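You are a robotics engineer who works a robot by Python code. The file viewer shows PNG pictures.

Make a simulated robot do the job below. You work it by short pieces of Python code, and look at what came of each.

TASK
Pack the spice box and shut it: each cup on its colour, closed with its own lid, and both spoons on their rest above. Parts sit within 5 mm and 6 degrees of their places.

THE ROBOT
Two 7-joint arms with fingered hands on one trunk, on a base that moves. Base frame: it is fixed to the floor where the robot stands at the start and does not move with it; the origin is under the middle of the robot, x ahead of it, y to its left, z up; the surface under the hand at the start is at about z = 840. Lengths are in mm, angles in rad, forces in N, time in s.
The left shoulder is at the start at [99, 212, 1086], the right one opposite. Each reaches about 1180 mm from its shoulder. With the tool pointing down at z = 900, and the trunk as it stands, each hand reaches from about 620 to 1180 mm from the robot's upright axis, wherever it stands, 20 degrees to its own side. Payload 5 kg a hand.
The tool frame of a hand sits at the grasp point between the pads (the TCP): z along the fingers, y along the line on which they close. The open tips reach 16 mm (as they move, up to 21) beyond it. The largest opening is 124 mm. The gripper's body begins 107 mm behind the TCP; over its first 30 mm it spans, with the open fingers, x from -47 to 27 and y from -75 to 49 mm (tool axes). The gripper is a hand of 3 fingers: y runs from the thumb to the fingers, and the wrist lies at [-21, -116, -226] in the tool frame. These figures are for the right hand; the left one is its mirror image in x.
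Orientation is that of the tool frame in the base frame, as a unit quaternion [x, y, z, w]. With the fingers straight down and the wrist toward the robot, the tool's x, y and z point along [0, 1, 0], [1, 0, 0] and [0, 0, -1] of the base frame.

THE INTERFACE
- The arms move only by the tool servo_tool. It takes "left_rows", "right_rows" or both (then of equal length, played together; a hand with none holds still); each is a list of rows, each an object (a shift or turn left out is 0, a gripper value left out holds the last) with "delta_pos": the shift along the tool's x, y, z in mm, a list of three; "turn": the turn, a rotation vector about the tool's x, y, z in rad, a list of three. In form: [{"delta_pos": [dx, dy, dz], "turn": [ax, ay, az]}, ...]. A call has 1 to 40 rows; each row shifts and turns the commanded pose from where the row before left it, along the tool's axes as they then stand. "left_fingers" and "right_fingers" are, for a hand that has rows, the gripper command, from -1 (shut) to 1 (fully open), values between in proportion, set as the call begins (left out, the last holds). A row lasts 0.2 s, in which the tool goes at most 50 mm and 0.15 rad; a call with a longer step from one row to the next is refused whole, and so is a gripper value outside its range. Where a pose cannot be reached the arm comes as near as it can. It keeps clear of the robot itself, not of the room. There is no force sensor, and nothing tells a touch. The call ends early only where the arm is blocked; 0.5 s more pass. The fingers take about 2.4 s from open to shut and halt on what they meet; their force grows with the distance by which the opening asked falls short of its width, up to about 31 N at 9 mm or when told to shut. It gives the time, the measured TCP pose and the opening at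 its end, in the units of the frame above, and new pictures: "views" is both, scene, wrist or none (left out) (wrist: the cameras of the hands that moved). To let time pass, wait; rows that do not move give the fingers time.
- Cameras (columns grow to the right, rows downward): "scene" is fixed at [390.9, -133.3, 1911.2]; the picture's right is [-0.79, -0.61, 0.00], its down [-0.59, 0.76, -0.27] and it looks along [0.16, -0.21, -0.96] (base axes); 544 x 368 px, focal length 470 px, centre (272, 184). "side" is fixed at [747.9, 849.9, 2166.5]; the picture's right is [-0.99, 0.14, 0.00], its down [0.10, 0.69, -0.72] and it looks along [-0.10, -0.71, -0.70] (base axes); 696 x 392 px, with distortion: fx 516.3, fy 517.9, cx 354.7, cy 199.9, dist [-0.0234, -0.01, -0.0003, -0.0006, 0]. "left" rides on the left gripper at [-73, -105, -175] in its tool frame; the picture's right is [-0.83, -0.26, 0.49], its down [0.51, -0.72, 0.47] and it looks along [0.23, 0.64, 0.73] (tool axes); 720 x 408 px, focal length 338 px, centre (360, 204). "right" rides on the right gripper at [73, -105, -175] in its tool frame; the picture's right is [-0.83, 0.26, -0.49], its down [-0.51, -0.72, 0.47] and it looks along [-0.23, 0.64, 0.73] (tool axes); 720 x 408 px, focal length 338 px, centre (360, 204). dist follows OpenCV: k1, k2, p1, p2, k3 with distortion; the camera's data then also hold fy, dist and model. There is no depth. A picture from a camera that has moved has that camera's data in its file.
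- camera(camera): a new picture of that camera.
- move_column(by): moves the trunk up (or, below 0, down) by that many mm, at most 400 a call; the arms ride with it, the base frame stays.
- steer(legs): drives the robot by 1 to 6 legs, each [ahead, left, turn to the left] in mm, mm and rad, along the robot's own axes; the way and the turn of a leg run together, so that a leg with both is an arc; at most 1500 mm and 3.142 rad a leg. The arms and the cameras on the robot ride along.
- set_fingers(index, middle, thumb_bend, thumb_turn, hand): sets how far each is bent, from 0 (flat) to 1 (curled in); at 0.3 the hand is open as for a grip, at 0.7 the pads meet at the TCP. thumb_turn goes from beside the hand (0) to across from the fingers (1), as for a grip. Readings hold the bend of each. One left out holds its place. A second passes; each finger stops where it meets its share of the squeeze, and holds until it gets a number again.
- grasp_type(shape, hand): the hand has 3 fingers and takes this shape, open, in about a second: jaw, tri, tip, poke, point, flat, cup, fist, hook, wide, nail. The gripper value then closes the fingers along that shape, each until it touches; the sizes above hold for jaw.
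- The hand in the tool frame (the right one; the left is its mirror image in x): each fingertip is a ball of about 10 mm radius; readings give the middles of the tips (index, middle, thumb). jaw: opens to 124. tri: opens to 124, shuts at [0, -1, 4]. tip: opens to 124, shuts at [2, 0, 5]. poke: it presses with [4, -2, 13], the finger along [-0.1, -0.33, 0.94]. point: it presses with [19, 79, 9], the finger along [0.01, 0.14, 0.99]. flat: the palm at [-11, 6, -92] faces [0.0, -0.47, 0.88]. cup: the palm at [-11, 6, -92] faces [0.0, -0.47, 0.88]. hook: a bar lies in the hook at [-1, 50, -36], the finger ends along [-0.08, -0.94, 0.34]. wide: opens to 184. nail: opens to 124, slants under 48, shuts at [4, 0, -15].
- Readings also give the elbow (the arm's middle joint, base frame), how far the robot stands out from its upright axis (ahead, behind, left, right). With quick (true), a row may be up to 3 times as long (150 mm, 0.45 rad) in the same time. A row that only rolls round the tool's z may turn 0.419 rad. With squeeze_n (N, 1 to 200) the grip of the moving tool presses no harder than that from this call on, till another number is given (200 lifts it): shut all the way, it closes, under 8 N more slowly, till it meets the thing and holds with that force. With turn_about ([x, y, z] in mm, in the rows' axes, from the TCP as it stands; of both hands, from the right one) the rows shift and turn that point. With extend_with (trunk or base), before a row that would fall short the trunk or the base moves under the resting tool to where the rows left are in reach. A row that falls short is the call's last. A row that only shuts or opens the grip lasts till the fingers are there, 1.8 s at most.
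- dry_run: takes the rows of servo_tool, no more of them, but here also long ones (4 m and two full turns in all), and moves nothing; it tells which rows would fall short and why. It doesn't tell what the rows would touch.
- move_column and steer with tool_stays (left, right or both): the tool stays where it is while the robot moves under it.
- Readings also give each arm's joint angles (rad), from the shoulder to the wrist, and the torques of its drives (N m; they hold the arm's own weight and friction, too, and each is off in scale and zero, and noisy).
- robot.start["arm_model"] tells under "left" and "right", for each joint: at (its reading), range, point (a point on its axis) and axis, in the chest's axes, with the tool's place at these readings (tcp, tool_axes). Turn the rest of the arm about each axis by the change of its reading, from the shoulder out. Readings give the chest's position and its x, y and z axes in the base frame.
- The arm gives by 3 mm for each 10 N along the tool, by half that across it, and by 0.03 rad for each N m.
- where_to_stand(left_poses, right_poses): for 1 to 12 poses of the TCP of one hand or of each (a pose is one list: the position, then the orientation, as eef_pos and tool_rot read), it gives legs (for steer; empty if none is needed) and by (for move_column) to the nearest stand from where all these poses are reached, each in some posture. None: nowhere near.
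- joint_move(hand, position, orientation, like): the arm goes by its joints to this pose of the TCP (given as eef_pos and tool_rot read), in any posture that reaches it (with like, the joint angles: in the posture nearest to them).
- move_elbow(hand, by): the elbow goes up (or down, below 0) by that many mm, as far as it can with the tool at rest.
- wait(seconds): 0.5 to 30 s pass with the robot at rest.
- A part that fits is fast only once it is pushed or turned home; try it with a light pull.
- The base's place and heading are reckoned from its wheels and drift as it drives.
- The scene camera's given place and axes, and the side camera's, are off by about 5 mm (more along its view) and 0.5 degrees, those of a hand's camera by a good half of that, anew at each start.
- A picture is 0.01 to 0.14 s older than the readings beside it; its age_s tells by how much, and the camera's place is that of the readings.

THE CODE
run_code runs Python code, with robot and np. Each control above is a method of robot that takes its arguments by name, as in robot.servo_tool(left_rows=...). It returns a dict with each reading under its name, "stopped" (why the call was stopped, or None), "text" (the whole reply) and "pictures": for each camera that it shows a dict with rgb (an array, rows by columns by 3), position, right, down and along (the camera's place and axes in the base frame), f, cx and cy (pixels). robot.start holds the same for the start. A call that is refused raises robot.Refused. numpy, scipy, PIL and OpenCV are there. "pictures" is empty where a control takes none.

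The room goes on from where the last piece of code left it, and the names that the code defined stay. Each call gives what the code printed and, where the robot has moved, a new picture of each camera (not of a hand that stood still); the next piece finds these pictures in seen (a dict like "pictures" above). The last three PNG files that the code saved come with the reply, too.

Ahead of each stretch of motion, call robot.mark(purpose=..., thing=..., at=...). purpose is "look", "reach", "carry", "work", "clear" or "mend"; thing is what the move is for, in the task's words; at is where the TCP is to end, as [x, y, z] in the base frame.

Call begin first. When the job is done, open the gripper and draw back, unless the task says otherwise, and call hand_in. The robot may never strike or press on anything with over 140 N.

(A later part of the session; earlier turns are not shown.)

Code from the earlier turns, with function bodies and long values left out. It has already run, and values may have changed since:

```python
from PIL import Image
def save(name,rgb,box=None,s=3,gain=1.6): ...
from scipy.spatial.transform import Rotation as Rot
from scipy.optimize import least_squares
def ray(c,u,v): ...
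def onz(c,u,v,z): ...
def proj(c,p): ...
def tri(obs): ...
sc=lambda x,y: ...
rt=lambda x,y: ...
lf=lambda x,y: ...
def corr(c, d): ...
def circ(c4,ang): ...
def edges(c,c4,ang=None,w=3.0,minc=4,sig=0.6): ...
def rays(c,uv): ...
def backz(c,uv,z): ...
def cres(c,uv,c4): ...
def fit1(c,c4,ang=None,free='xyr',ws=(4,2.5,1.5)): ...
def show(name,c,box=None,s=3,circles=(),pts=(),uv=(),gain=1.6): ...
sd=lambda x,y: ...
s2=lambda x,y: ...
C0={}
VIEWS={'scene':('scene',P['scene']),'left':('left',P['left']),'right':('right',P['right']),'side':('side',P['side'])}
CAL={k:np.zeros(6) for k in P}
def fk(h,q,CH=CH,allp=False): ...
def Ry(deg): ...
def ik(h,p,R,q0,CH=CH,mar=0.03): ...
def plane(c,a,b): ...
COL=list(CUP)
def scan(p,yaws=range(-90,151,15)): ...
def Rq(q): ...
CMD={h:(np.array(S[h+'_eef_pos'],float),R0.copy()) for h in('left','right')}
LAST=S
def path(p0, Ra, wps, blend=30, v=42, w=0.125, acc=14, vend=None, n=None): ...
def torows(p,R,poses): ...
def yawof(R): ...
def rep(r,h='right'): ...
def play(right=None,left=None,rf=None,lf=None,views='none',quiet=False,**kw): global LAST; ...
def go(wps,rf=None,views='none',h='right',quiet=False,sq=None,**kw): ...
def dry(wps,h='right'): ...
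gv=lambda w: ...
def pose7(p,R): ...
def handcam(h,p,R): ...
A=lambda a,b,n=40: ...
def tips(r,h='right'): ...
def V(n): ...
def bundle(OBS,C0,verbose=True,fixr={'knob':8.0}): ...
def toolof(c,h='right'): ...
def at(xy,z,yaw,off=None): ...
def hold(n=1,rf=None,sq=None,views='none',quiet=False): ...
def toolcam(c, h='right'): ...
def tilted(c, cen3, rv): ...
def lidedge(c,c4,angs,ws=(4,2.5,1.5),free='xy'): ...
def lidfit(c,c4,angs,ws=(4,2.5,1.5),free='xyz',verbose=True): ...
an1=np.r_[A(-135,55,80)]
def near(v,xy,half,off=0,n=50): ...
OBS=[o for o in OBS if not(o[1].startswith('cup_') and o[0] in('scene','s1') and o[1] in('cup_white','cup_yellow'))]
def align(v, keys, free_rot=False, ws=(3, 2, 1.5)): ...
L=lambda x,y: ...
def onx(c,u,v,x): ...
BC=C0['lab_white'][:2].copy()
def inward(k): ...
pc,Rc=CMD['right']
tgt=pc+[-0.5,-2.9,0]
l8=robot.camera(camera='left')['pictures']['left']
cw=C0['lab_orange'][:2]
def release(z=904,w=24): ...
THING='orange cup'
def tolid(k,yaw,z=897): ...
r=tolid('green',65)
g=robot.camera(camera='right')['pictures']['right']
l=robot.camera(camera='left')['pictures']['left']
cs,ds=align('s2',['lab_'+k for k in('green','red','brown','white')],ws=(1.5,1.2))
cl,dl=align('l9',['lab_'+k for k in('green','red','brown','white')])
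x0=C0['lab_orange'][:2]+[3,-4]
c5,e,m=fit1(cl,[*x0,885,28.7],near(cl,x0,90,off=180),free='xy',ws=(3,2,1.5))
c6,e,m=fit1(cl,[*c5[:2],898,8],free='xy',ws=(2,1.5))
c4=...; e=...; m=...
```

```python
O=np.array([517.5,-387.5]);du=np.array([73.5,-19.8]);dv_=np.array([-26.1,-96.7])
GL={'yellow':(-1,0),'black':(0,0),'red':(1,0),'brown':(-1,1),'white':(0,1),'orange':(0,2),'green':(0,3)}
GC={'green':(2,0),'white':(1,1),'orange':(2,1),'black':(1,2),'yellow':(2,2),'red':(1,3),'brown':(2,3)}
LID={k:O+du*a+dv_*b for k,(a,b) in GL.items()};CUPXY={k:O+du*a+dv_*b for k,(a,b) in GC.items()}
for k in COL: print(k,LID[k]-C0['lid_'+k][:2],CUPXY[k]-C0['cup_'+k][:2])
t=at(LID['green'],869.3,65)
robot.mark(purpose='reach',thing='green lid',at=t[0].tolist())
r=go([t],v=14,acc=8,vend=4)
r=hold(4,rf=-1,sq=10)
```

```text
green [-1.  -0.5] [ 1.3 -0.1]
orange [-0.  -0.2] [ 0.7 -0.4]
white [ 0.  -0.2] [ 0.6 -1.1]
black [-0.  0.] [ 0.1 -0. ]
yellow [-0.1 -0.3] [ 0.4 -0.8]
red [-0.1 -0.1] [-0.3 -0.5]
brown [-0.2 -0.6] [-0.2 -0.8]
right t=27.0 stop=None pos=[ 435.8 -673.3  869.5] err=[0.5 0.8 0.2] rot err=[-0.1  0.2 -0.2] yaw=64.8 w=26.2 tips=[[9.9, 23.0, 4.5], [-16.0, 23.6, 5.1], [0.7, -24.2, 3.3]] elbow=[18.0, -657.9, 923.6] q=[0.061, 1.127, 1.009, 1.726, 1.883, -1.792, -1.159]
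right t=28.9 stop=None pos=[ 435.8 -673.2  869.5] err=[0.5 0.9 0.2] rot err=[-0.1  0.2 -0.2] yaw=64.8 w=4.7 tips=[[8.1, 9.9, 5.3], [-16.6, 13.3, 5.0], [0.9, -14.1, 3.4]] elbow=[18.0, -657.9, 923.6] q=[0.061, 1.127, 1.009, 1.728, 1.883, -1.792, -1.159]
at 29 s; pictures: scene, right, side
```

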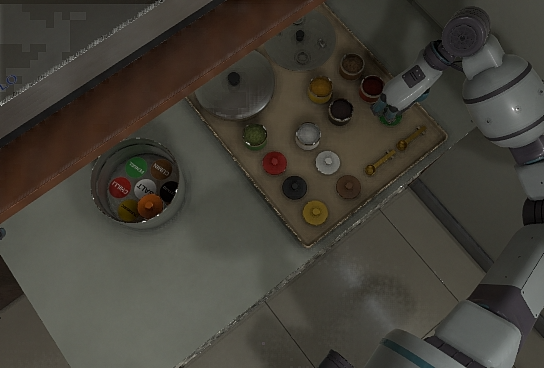

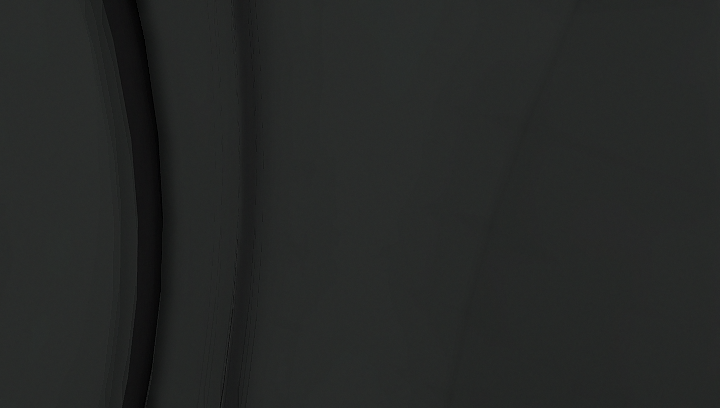

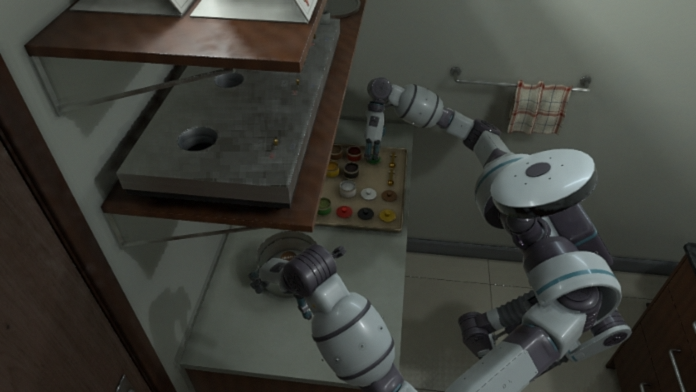

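```python
def circum(t):
    t=np.array(t)[:,:2];r=least_squares(lambda x:np.linalg.norm(t-x[:2],axis=1)-x[2],[-5,0,16]);return r.x
def tocup(k,yaw,off,z=918):
    pc,Rc=CMD['right'];t=at(CUPXY[k],z,yaw,off)
    robot.mark(purpose='carry',thing=k+' lid',at=t[0].tolist())
    b=t[0].copy();b[2]=926
    return go([(np.array([pc[0],pc[1],928]),Rc),(b,t[1]),t],blend=[24,8],acc=9,v=40)
def measure_lid(k,init,name):
    g=robot.camera(camera='right')['pictures']['right'];VIEWS[name]=('right',g)
    c4,e=lidfit(g,[init[0],init[1],18.5,28.8],an1,ws=(4,3,2,1.5))
    p,R=toolof(g);c=V(name);lw=p+R@c4[:3]
    xy=CUPXY[k];est=[]
    for z in(877.6,847.2):
        q,ee,m=fit1(c,[*xy,z,28.5],near(c,xy,62,off=-8),free='xy',ws=(2.5,1.5));print('cup edge',z,q[:2]-xy,len(ee),round(m,2));est.append(q)
    print('tool',p-CMD['right'][0],'lid world',lw,'lid-grid',lw[:2]-xy,'tips',circum(LAST['right_fingertips']))
    show('a.png',c,(270,200,400,370),7,[[*lw,28.8]]+est,uv=e)
    return c4,lw,est
off=circum(r['right_fingertips']);print(off)
r=tocup('green',68,off)
c4,lw,est=measure_lid('green',off,'r9')
```

```text
[-5.7  1.  16.5]
right t=32.2 stop=None pos=[ 659.1 -423.9  918.2] err=[0.3 2.  0.2] rot err=[-0.1  0.1 -0.3] yaw=67.7 w=3.2 tips=[[9.7, 8.9, 5.5], [-15.9, 11.7, 6.1], [0.9, -14.1, 3.4]] elbow=[214.6, -668.4, 1174.6] q=[-0.073, 1.827, 0.674, 1.791, 2.269, -1.066, -0.965]
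level fit [-6.4 -0.2 22.5 28.8] 72 0.21 | tilt fit [-6.6  0.  21.6] [-2.5 -2.1] sd [0.1 0.1 0.5 0.6 0.7]
cup edge 877.6 [-0.4  0.2] 40 0.11
cup edge 847.2 [0.9 1.4] 45 0.19
tool [-0.5  1.1  0.8] lid world [ 664.1 -427.3  896.3] lid-grid [-0.4 -0.2] tips [-4.1  1.  15.9]
at 32 s; pictures: scene, right, side, a.png
```

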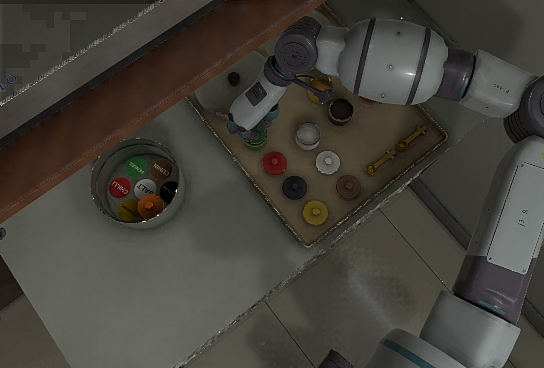

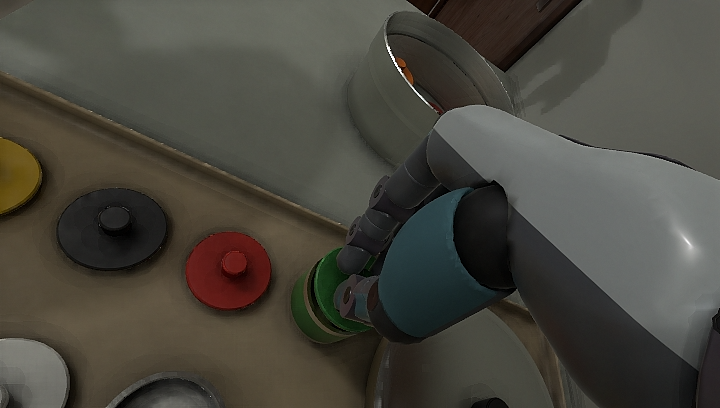

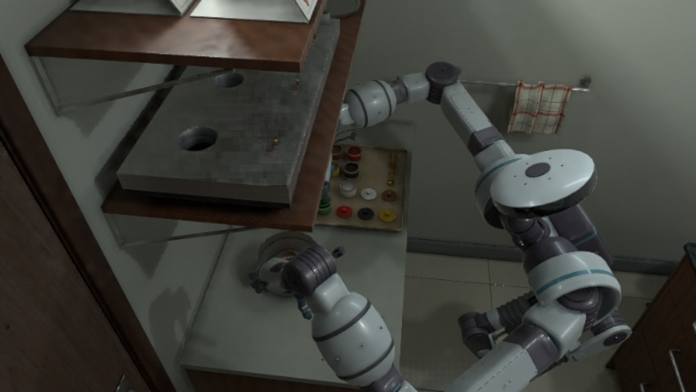

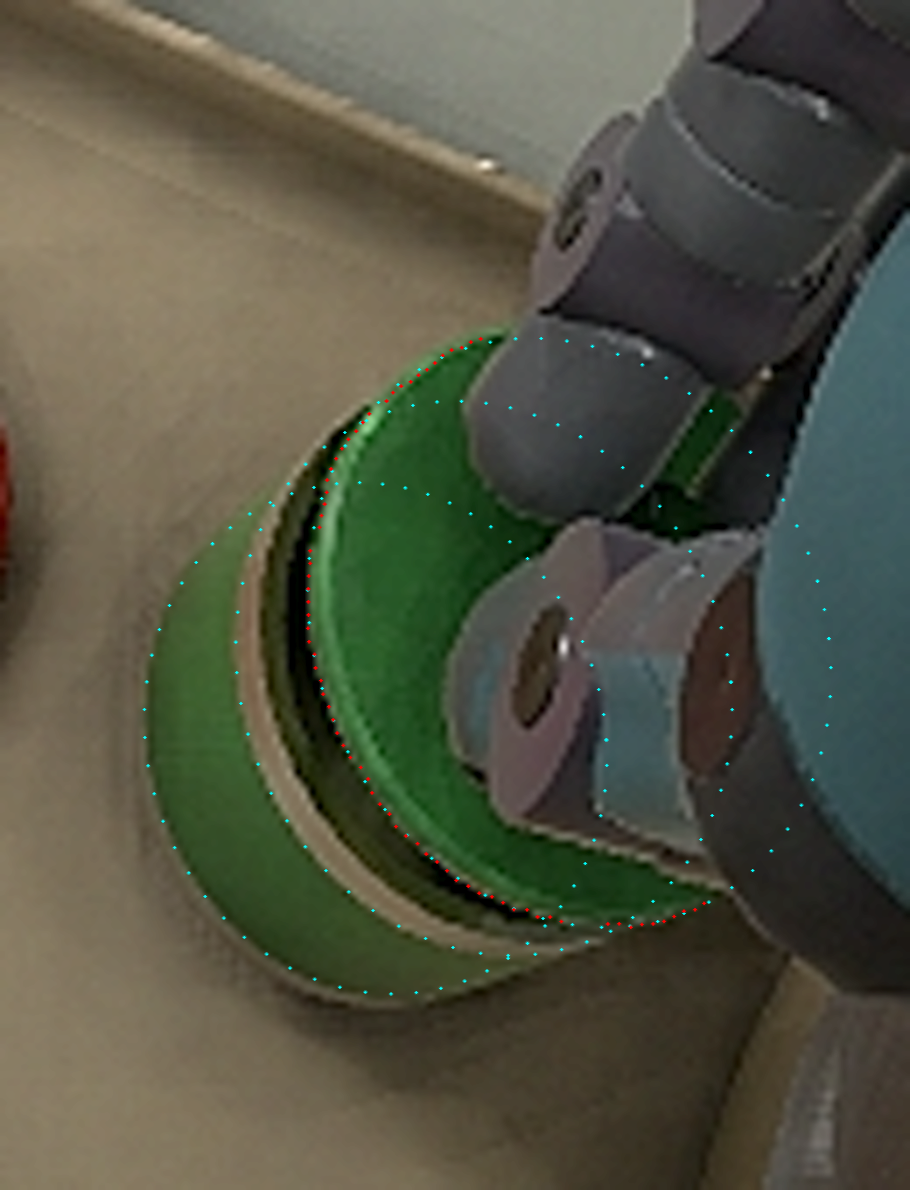

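```python
def press_lift(k,d,zp=896.5,name=None):
    pc,Rc=CMD['right'];x,y=pc[0]+d[0],pc[1]+d[1]
    robot.mark(purpose='work',thing=k+' lid',at=[x,y,zp])
    zs=[914,911,908,905,902,899,zp,zp]
    r=play(right=[(np.array([x,y,z]),Rc) for z in zs],views='wrist');ga=r['pictures']['right']
    print('pressed at',toolof(ga)[0][2])
    robot.mark(purpose='carry',thing=k+' cup',at=[x,y,916])
    r=play(right=[(np.array([x,y,z]),Rc) for z in(900,904,909,916)])
    gb=robot.camera(camera='right')['pictures']['right']
    tc=toolcam(gb);o=circum(r['right_fingertips']);print('tips',o)
    res=[]
    for z in(25,56):
        q,e,m=fit1(tc,[-6,o[1]-.5,z,28.5],near(tc,o,60,off=8),free='xy',ws=(3,2,1.5));print(z,q,len(e),round(m,2));res.append(q)
    Image.fromarray(np.hstack([show(None,ga,(275,220,395,365),6),show(None,tc,(275,220,395,365),6,res)])).save('a.png')
    return res
res=press_lift('green',[0.2,0.4])
```

```text
right t=33.8 stop=None pos=[ 660.2 -423.9  903.9] err=[1.2 1.6 7.4] rot err=[-0.2 -0.4 -0.3] yaw=67.7 w=6.2 tips=[[8.7, 8.3, 4.1], [-16.6, 12.3, 5.4], [0.8, -15.3, 3.2]] elbow=[217.2, -669.7, 1171.7] q=[-0.094, 1.826, 0.665, 1.796, 2.264, -1.035, -0.981]
pressed at 903.8374674479835
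right t=35.1 stop=None pos=[ 659.2 -424.3  917.3] err=[0.2 1.2 1.3] rot err=[-0.1 -0.1 -0.3] yaw=67.7 w=6.1 tips=[[8.7, 8.3, 4.1], [-16.6, 12.3, 5.4], [0.8, -15.3, 3.2]] elbow=[209.7, -668.7, 1177.4] q=[-0.073, 1.827, 0.672, 1.794, 2.267, -1.061, -0.965]
tips [-5.6 -0.  16.5]
25 [-7.3  0.5 25.  28.5] 43 0.21
56 [-6.5  0.  56.  28.5] 49 0.15
at 35 s; pictures: scene, right, side, a.png
```

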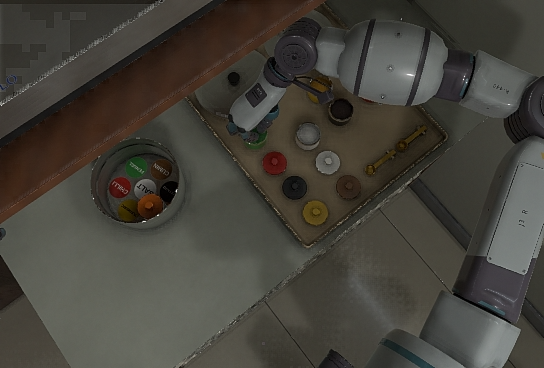

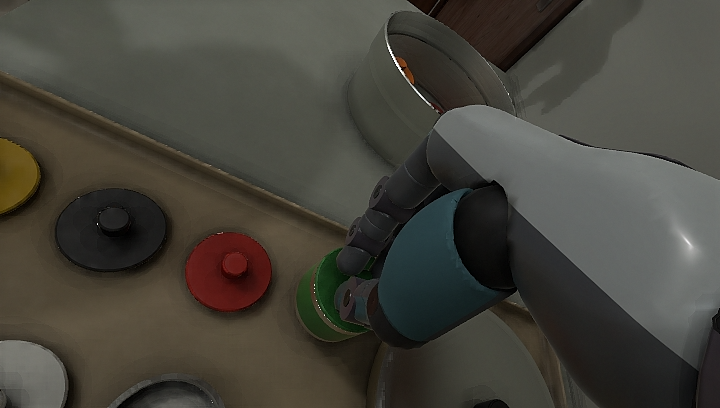

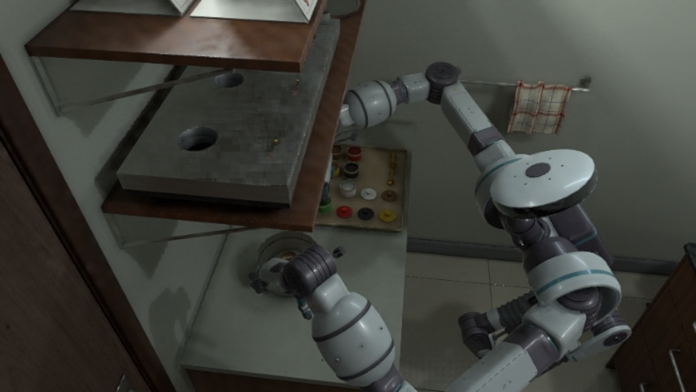

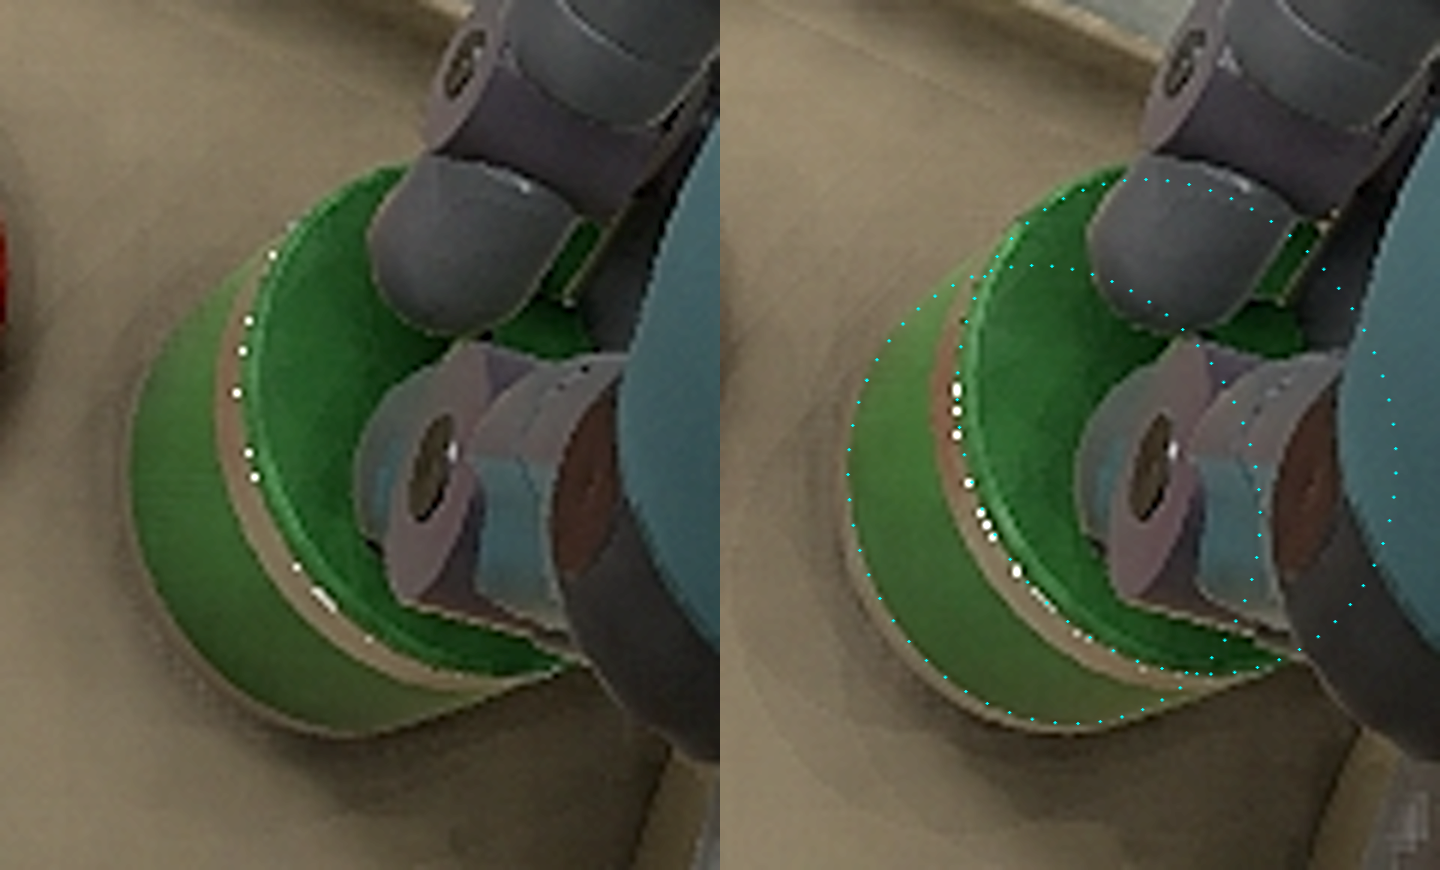

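```python
def jac(h,q):
    p,R=fk(h,q);J=np.zeros((6,7))
    for i in range(7):
        q2=q.copy();q2[i]+=1e-5;a,b=fk(h,q2);J[:3,i]=(a-p)/1e-5;J[3:,i]=Rot.from_matrix(b@R.T).as_rotvec()/1e-5
    return p,R,J
def sim(q,poses,h='right'):
    q=np.array(q,float);out=[]
    for p,R in poses:
        for it in range(3):
            a,b,J=jac(h,q);q=q+np.linalg.pinv(J)@np.r_[p-a,Rot.from_matrix(R@b.T).as_rotvec()]
        out.append(q.copy())
    return out
def shelfd(p):
    xe=625+(p[1]+192)*0.2585;dx=(xe-p[0])*0.968;dz=1410-p[2]
    return np.hypot(max(dx,0),max(dz,0))
def predict(wps,q0=None,start=None):
    q0=LAST['right_joint angles'] if q0 is None else q0
    qs_=sim(q0,path(*(start or CMD['right']),wps,v=20,w=.06))
    m=min(min(shelfd(x) for x in fk('right',q,allp=True)[2][3:]) for q in qs_)
    print('q',np.round(qs_[-1],2).tolist(),'elbow',fk('right',qs_[-1],allp=True)[2][3],'shelf dist',round(m))
    return qs_[-1]
predict([((634,-509,985),Ry(62)),((690,-340,1004),Ry(57)),((740,-139,1000),Ry(52))],[0.042,1.662,0.635,1.724,2.169,-1.201,-0.967],(np.array([634,-519,914.]),Ry(62)))
pc,Rc=CMD['right']
for yaw in (75,85):
    wp=[(np.array([pc[0],pc[1],1003]),Rc),at(C0['lab_green'],1000,yaw,[-5.3,1])]
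    predict(wp);dry(wp+[at(C0['lab_green'],903,yaw,[-5.3,1])])
```

```text
q [-0.09, 2.39, 0.74, 1.87, 2.22, -0.62, -0.21] elbow [ 361.2 -521.6 1342.4] shelf dist 119
q [-0.37, 2.44, 0.91, 1.38, 2.59, -1.01, -1.01] elbow [ 433.2 -499.1 1276.1] shelf dist 139
every row is in reach
right fingertips at the last pose, as now bent (base frame): [[838.0, -191.0, 900.0], [863.0, -194.0, 899.0], [840.0, -215.0, 901.0]]
q [-0.41, 2.47, 0.95, 1.3, 2.64, -1.14, -1.19] elbow [ 447.6 -488.  1266.5] shelf dist 144
every row is in reach
right fingertips at the last pose, as now bent (base frame): [[837.0, -193.0, 900.0], [862.0, -192.0, 899.0], [843.0, -217.0, 901.0]]
at 35 s; pictures: scene, side
```

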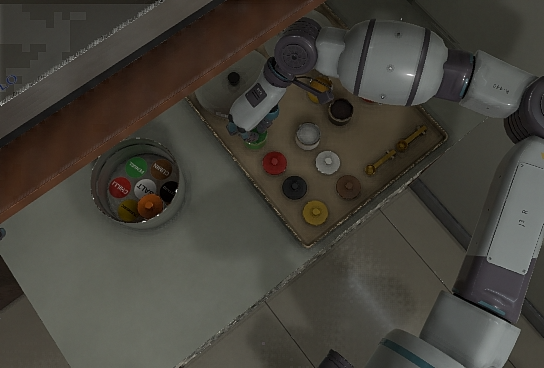

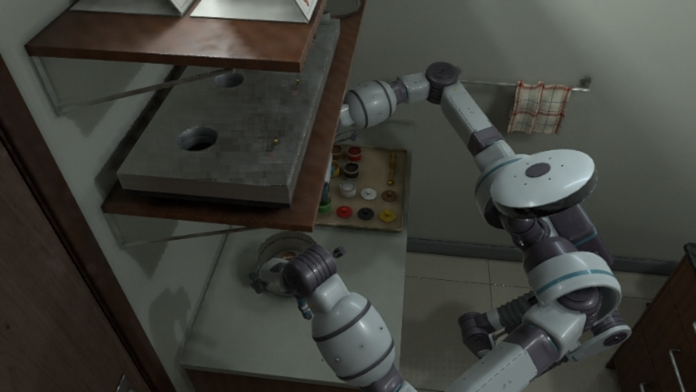

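```python
def tobox(k,yaw,off,inw=2.5,via=None):
    pc,Rc=CMD['right'];t=at(C0['lab_'+k][:2]+inw*inward(k)[:2],1000,yaw,off)
    robot.mark(purpose='carry',thing=k+' cup',at=t[0].tolist())
    d=t[0]-pc;d[2]=0;d/=np.linalg.norm(d)
    a=np.array([pc[0],pc[1],1004.])+d*8
    return go([(a,Rc)]+(via or [])+[t],blend=60,v=38,acc=9)
def measure_box(k,off,name,inw=2.5,labs=None):
    g=robot.camera(camera='right')['pictures']['right'];VIEWS['r'+name]=('right',g)
    l=robot.camera(camera='left')['pictures']['left'];VIEWS['l'+name]=('left',l)
    labs=labs or ['lab_'+c for c in COL if c not in DONE]
    want=C0['lab_'+k][:2]+inw*inward(k)[:2]
    cl,dl=align('l'+name,labs,ws=(2,1.5));p,R=toolof(g);z0=CMD['right'][0][2]
    out=[];ests=[]
    for z in(25.7,56.5):
        q,e,m=fit1(cl,[*want,z0-z,28.5],near(cl,want,62),free='xy',ws=(3,2,1.5));print('left cam: cup-want',z,q[:2]-want,len(e),round(m,2));out.append(q)
    a=show(None,cl,(440,0,680,220),4,out+[C0[x] for x in labs])
    cr,dr=align('r'+name,labs);cw=(p+R@[off[0],off[1],0])[:2]-dr
    print('right cam: cup-want',cw-want,'tool-cmd',p-CMD['right'][0])
    b=show(None,cr,(220,188,460,408),4,[C0[x] for x in labs]+[[*cw,p[2]-z,28.5] for z in(25.7,56.5)]+[[*BC,926,97]])
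    Image.fromarray(np.hstack([a,b])).save('a.png')
DONE=['orange']
off=np.array([-5.4,0.5])
r=tobox('green',80,off+[0.5,1])
measure_box('green',off,'10')
```

```text
right t=38.1 stop=None pos=[ 842.5 -200.9 1000.4] err=[0.3 0.6 0.4] rot err=[ 0.   0.  -0.2] yaw=79.8 w=6.1 tips=[[8.7, 8.3, 4.1], [-16.6, 12.3, 5.4], [0.8, -15.3, 3.2]] elbow=[441.6, -510.1, 1236.6] q=[-0.496, 2.4, 1.129, 1.344, 2.45, -1.131, -1.004]
l10 offsets [[1.2, -0.5], [1.2, -0.4], [0.6, -0.2], [0.7, 0.2], [0.7, -0.1]]
left cam: cup-want 25.7 [ 1.6 -1.6] 50 0.16
left cam: cup-want 56.5 [ 1.3 -0.8] 49 0.09
r10 offsets [[-0.7, 0.6], [-0.7, 0.1], [-0.6, 0.2], [-0.5, -0.4], [-0.7, -0.2], [-0.6, 0.4]]
right cam: cup-want [ 0.3 -0.2] tool-cmd [-0.7  1.   1.7]
at 38 s; pictures: scene, right, side, a.png
```

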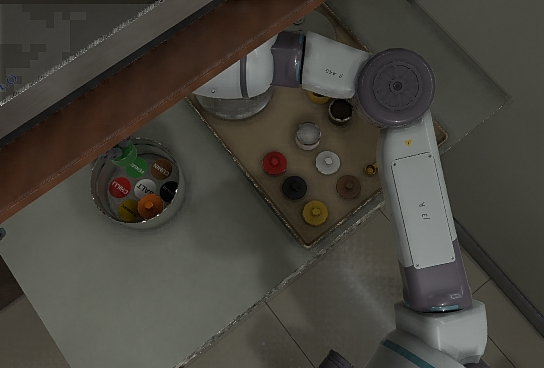

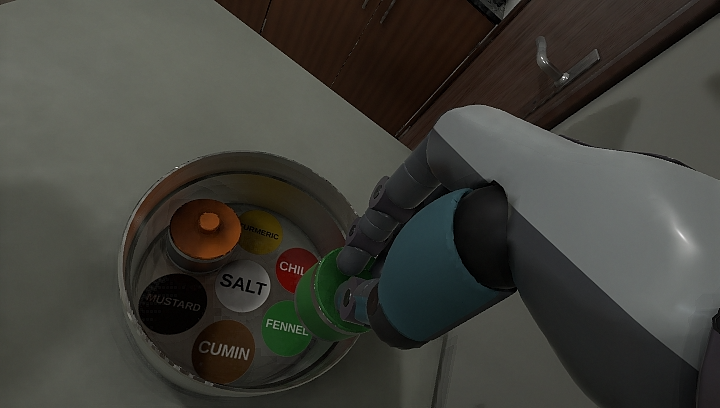

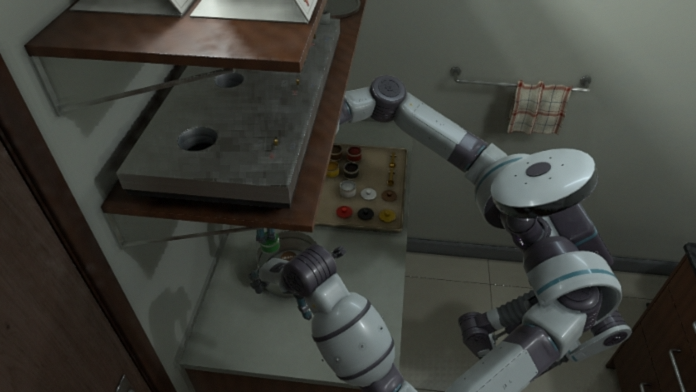

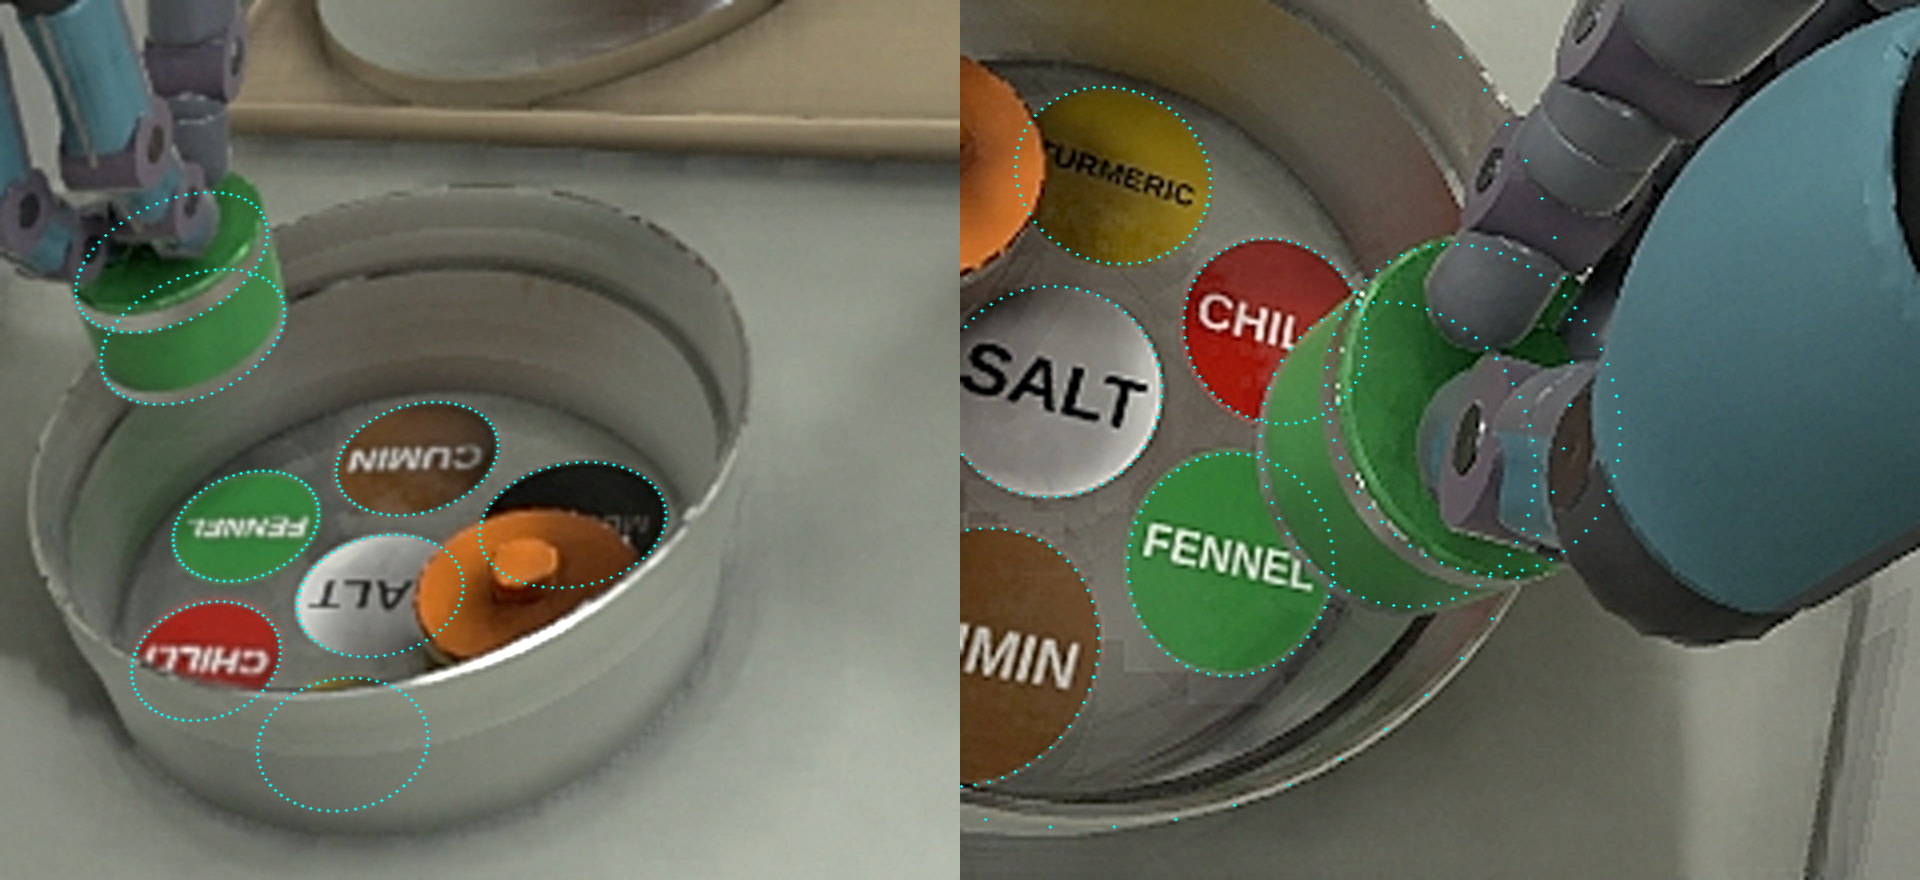

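```python
def setdown(k,d,inw=2.5,fin=0.3,z=903.3):
    pc,Rc=CMD['right'];b=np.array([pc[0]+d[0],pc[1]+d[1],0]);f=b-(inw-fin)*inward(k)
    robot.mark(purpose='carry',thing=k+' cup',at=[f[0],f[1],z])
    return go([(b+[0,0,985],Rc),(b+[0,0,920],Rc),(f+[0,0,909],Rc),(f+[0,0,z],Rc)],v=17,acc=8,blend=5,vend=2.2)
def release(k,w=20,top=None):
    pc,Rc=CMD['right']
    robot.mark(purpose='clear',thing=k,at=[pc[0],pc[1],pc[2]+22])
    return play(right=[(pc+[0,0,dz],Rc) for dz in(0.6,2,4.5,8,14,22)],rf=gv(w))
def check_box(name,keys):
    l=robot.camera(camera='left')['pictures']['left'];VIEWS['l'+name]=('left',l)
    s=robot.camera(camera='scene')['pictures']['scene'];VIEWS['s'+name]=('scene',s)
    cl=V('l'+name);cl['position']=cl['position']+(LREF-l['position'])   # the left hand has not moved
    cs=V('s'+name);cs['position']=cs['position']-[0.2,-0.1,0];cc=[];cs_=[]
    for k in keys:
        x=C0['lab_'+k][:2];x0=x+POS.get(k,0)
        q,e,m=fit1(cl,[*x0,885.5,28.7],near(cl,x,100,off=180),free='xy',ws=(3,2,1.5))
        q1,e1,m1=fit1(cl,[*q[:2],898.5,8],free='xy',ws=(2,1.5))
        q2,e2,m2=fit1(cs,[*x0,884.8,28.7],free='xy',ws=(2,1.5))
        print(k,'left',q[:2]-x,len(e),round(m,2),'knob',q1[:2]-x,len(e1),'scene',q2[:2]-x,len(e2),round(m2,2));cc+=[q,q1];cs_.append(q2)
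    Image.fromarray(np.hstack([show(None,cl,(440,20,640,220),4.5,cc),show(None,cs,(90,135,190,235),9,cs_)])).save('b.png')
POS={'orange':np.array([2.9,-4.6])}
r=setdown('green',[-0.9,0.6])
l=robot.camera(camera='left')['pictures']['left'];show('a.png',corr(l,CAL['left']),(440,20,660,220),6)
```

```text
right t=40.4 stop=None pos=[ 844.1 -201.4  905.1] err=[0.9 0.5 1.8] rot err=[ 0.   0.  -0.2] yaw=79.8 w=5.7 tips=[[8.7, 8.3, 4.1], [-14.9, 11.9, 4.7], [1.2, -14.1, 3.3]] elbow=[454.5, -515.6, 1196.1] q=[-0.604, 2.386, 1.11, 1.382, 2.417, -1.012, -1.054]
at 40 s; pictures: scene, right, side, a.png
```

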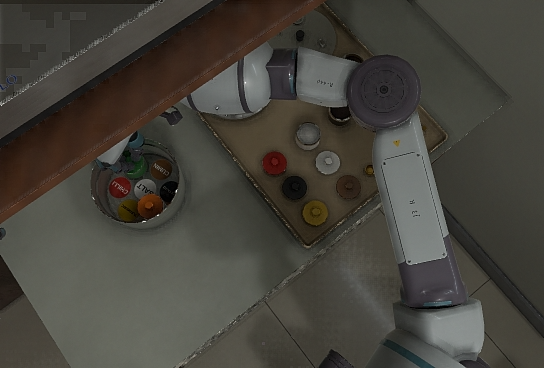

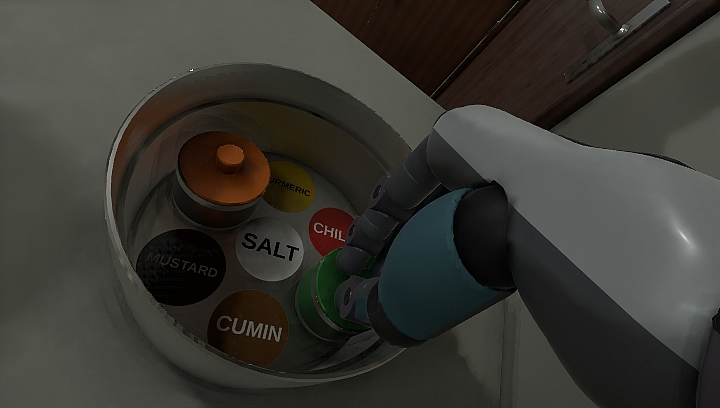

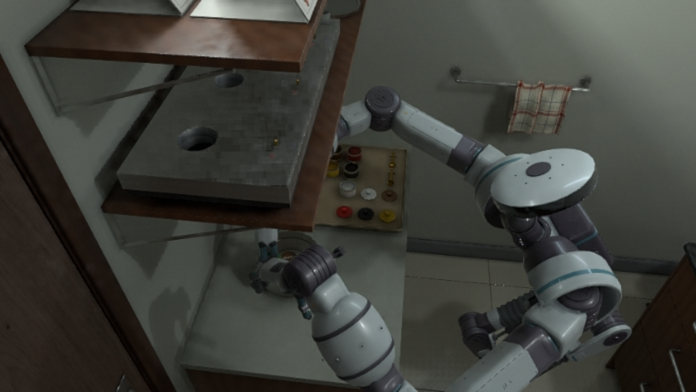

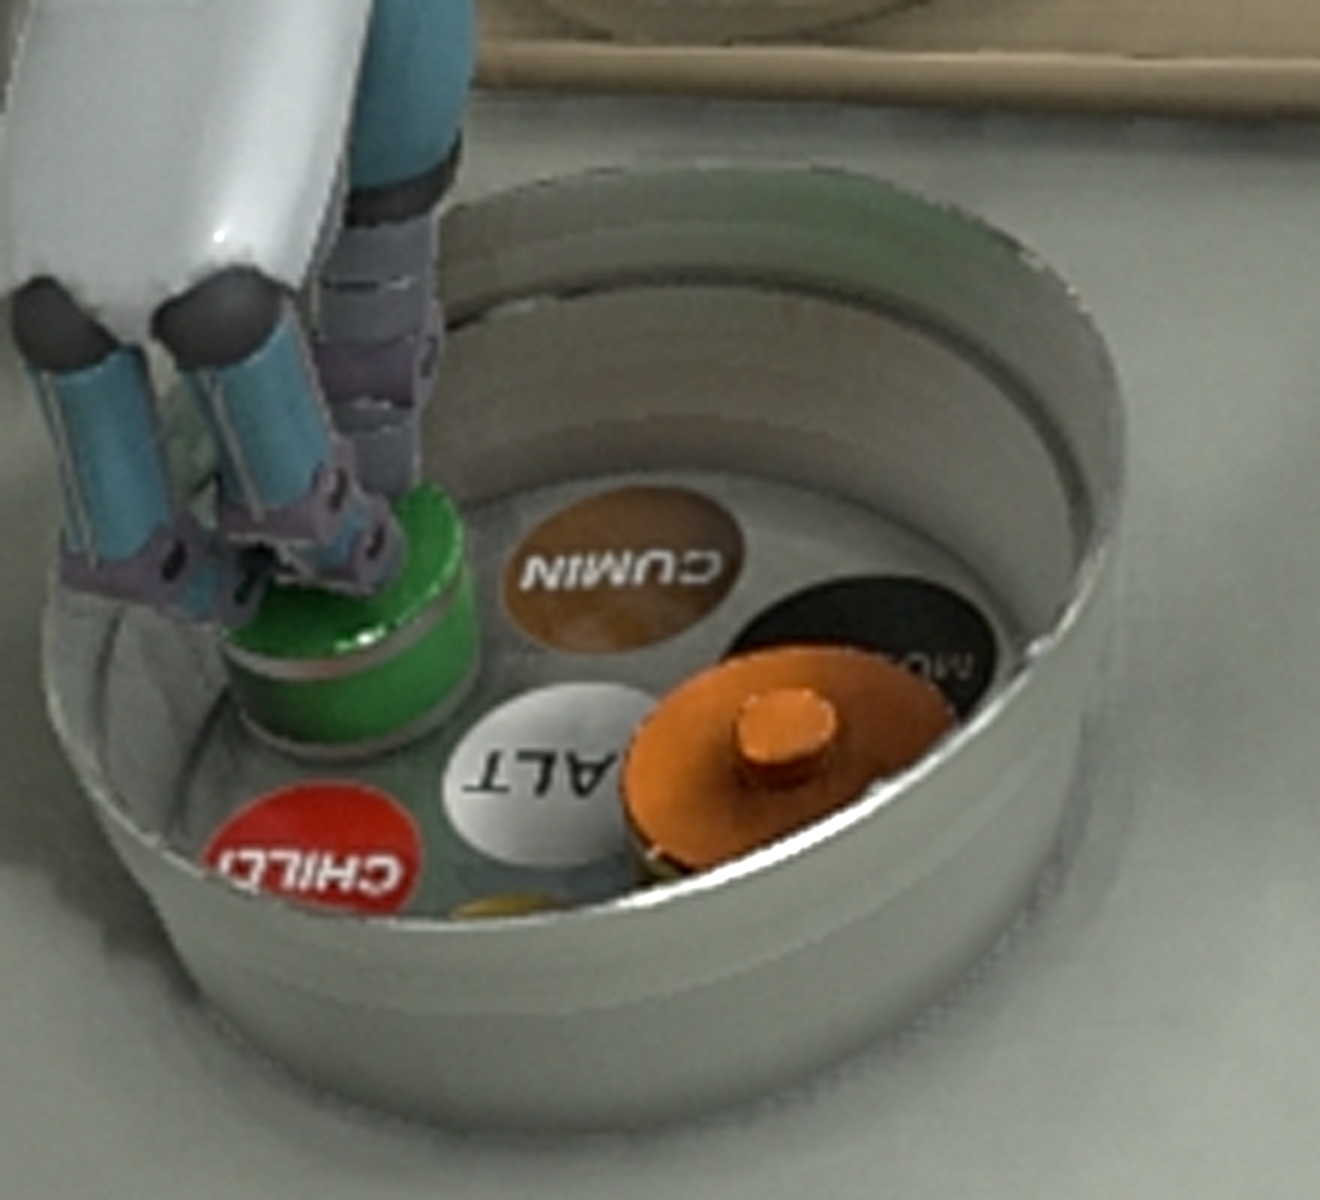

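```python
LREF=VIEWS['l10'][1]['position']-[0.8,-0.2,0]
r=release('green cup')
DONE.append('green')
check_box('11',['orange','green'])
g=robot.camera(camera='right')['pictures']['right'];VIEWS['r11']=('right',g)
cr,dr=align('r11',['lab_'+c for c in('black','white','brown','yellow')])
for k in('orange','green'):
    x=C0['lab_'+k][:2]
    for z in(847.2,877.8):
        q,e,m=fit1(cr,[*(x+POS.get(k,0)),z,28.5],near(cr,x,62),free='xy',ws=(3,2,1.5));print(k,z,q[:2]-x,len(e),round(m,2))
x=C0['lab_orange'][:2]+POS['orange']
q,e,m=fit1(cr,[*x,898.5,8],free='xy',ws=(3,2,1.5));print(q[:2]-C0['lab_orange'][:2],len(e),m)
show('a.png',cr,(130,110,420,380),5,[q,[*x,847.2,28.5],[*C0['lab_green'][:2],847.2,28.5]])
```

```text
right t=42.8 stop=None pos=[ 844.  -201.8  925.8] err=[0.8 0.1 0.5] rot err=[ 0.   0.  -0.2] yaw=79.8 w=22.2 tips=[[9.6, 20.3, 4.3], [-15.5, 20.0, 5.4], [0.0, -21.0, 3.1]] elbow=[451.7, -515.5, 1204.1] q=[-0.581, 2.386, 1.115, 1.379, 2.421, -1.038, -1.042]
orange left [ 2.8 -4.7] 45 0.16 knob [ 2.6 -4.3] 41 scene [ 2.9 -4. ] 39 0.25
green left [ 1.1 -0.4] 35 0.23 knob [ 0.3 -1.8] 21 scene [2.  0.3] 27 0.55
r11 offsets [[-0.5, -1.2], [-0.4, -0.9], [-0.0, -1.1]]
orange 847.2 [ 2.2 -1.5] 50 0.21
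orange 877.8 [ 2.5 -3.7] 48 0.19
green 847.2 [1.5 0.9] 37 0.11
green 877.8 [ 0.2 -0.4] 43 0.12
[ 2.  -2.4] 39 0.43246943925549275
at 43 s; pictures: scene, right, side, b.png, a.png
```

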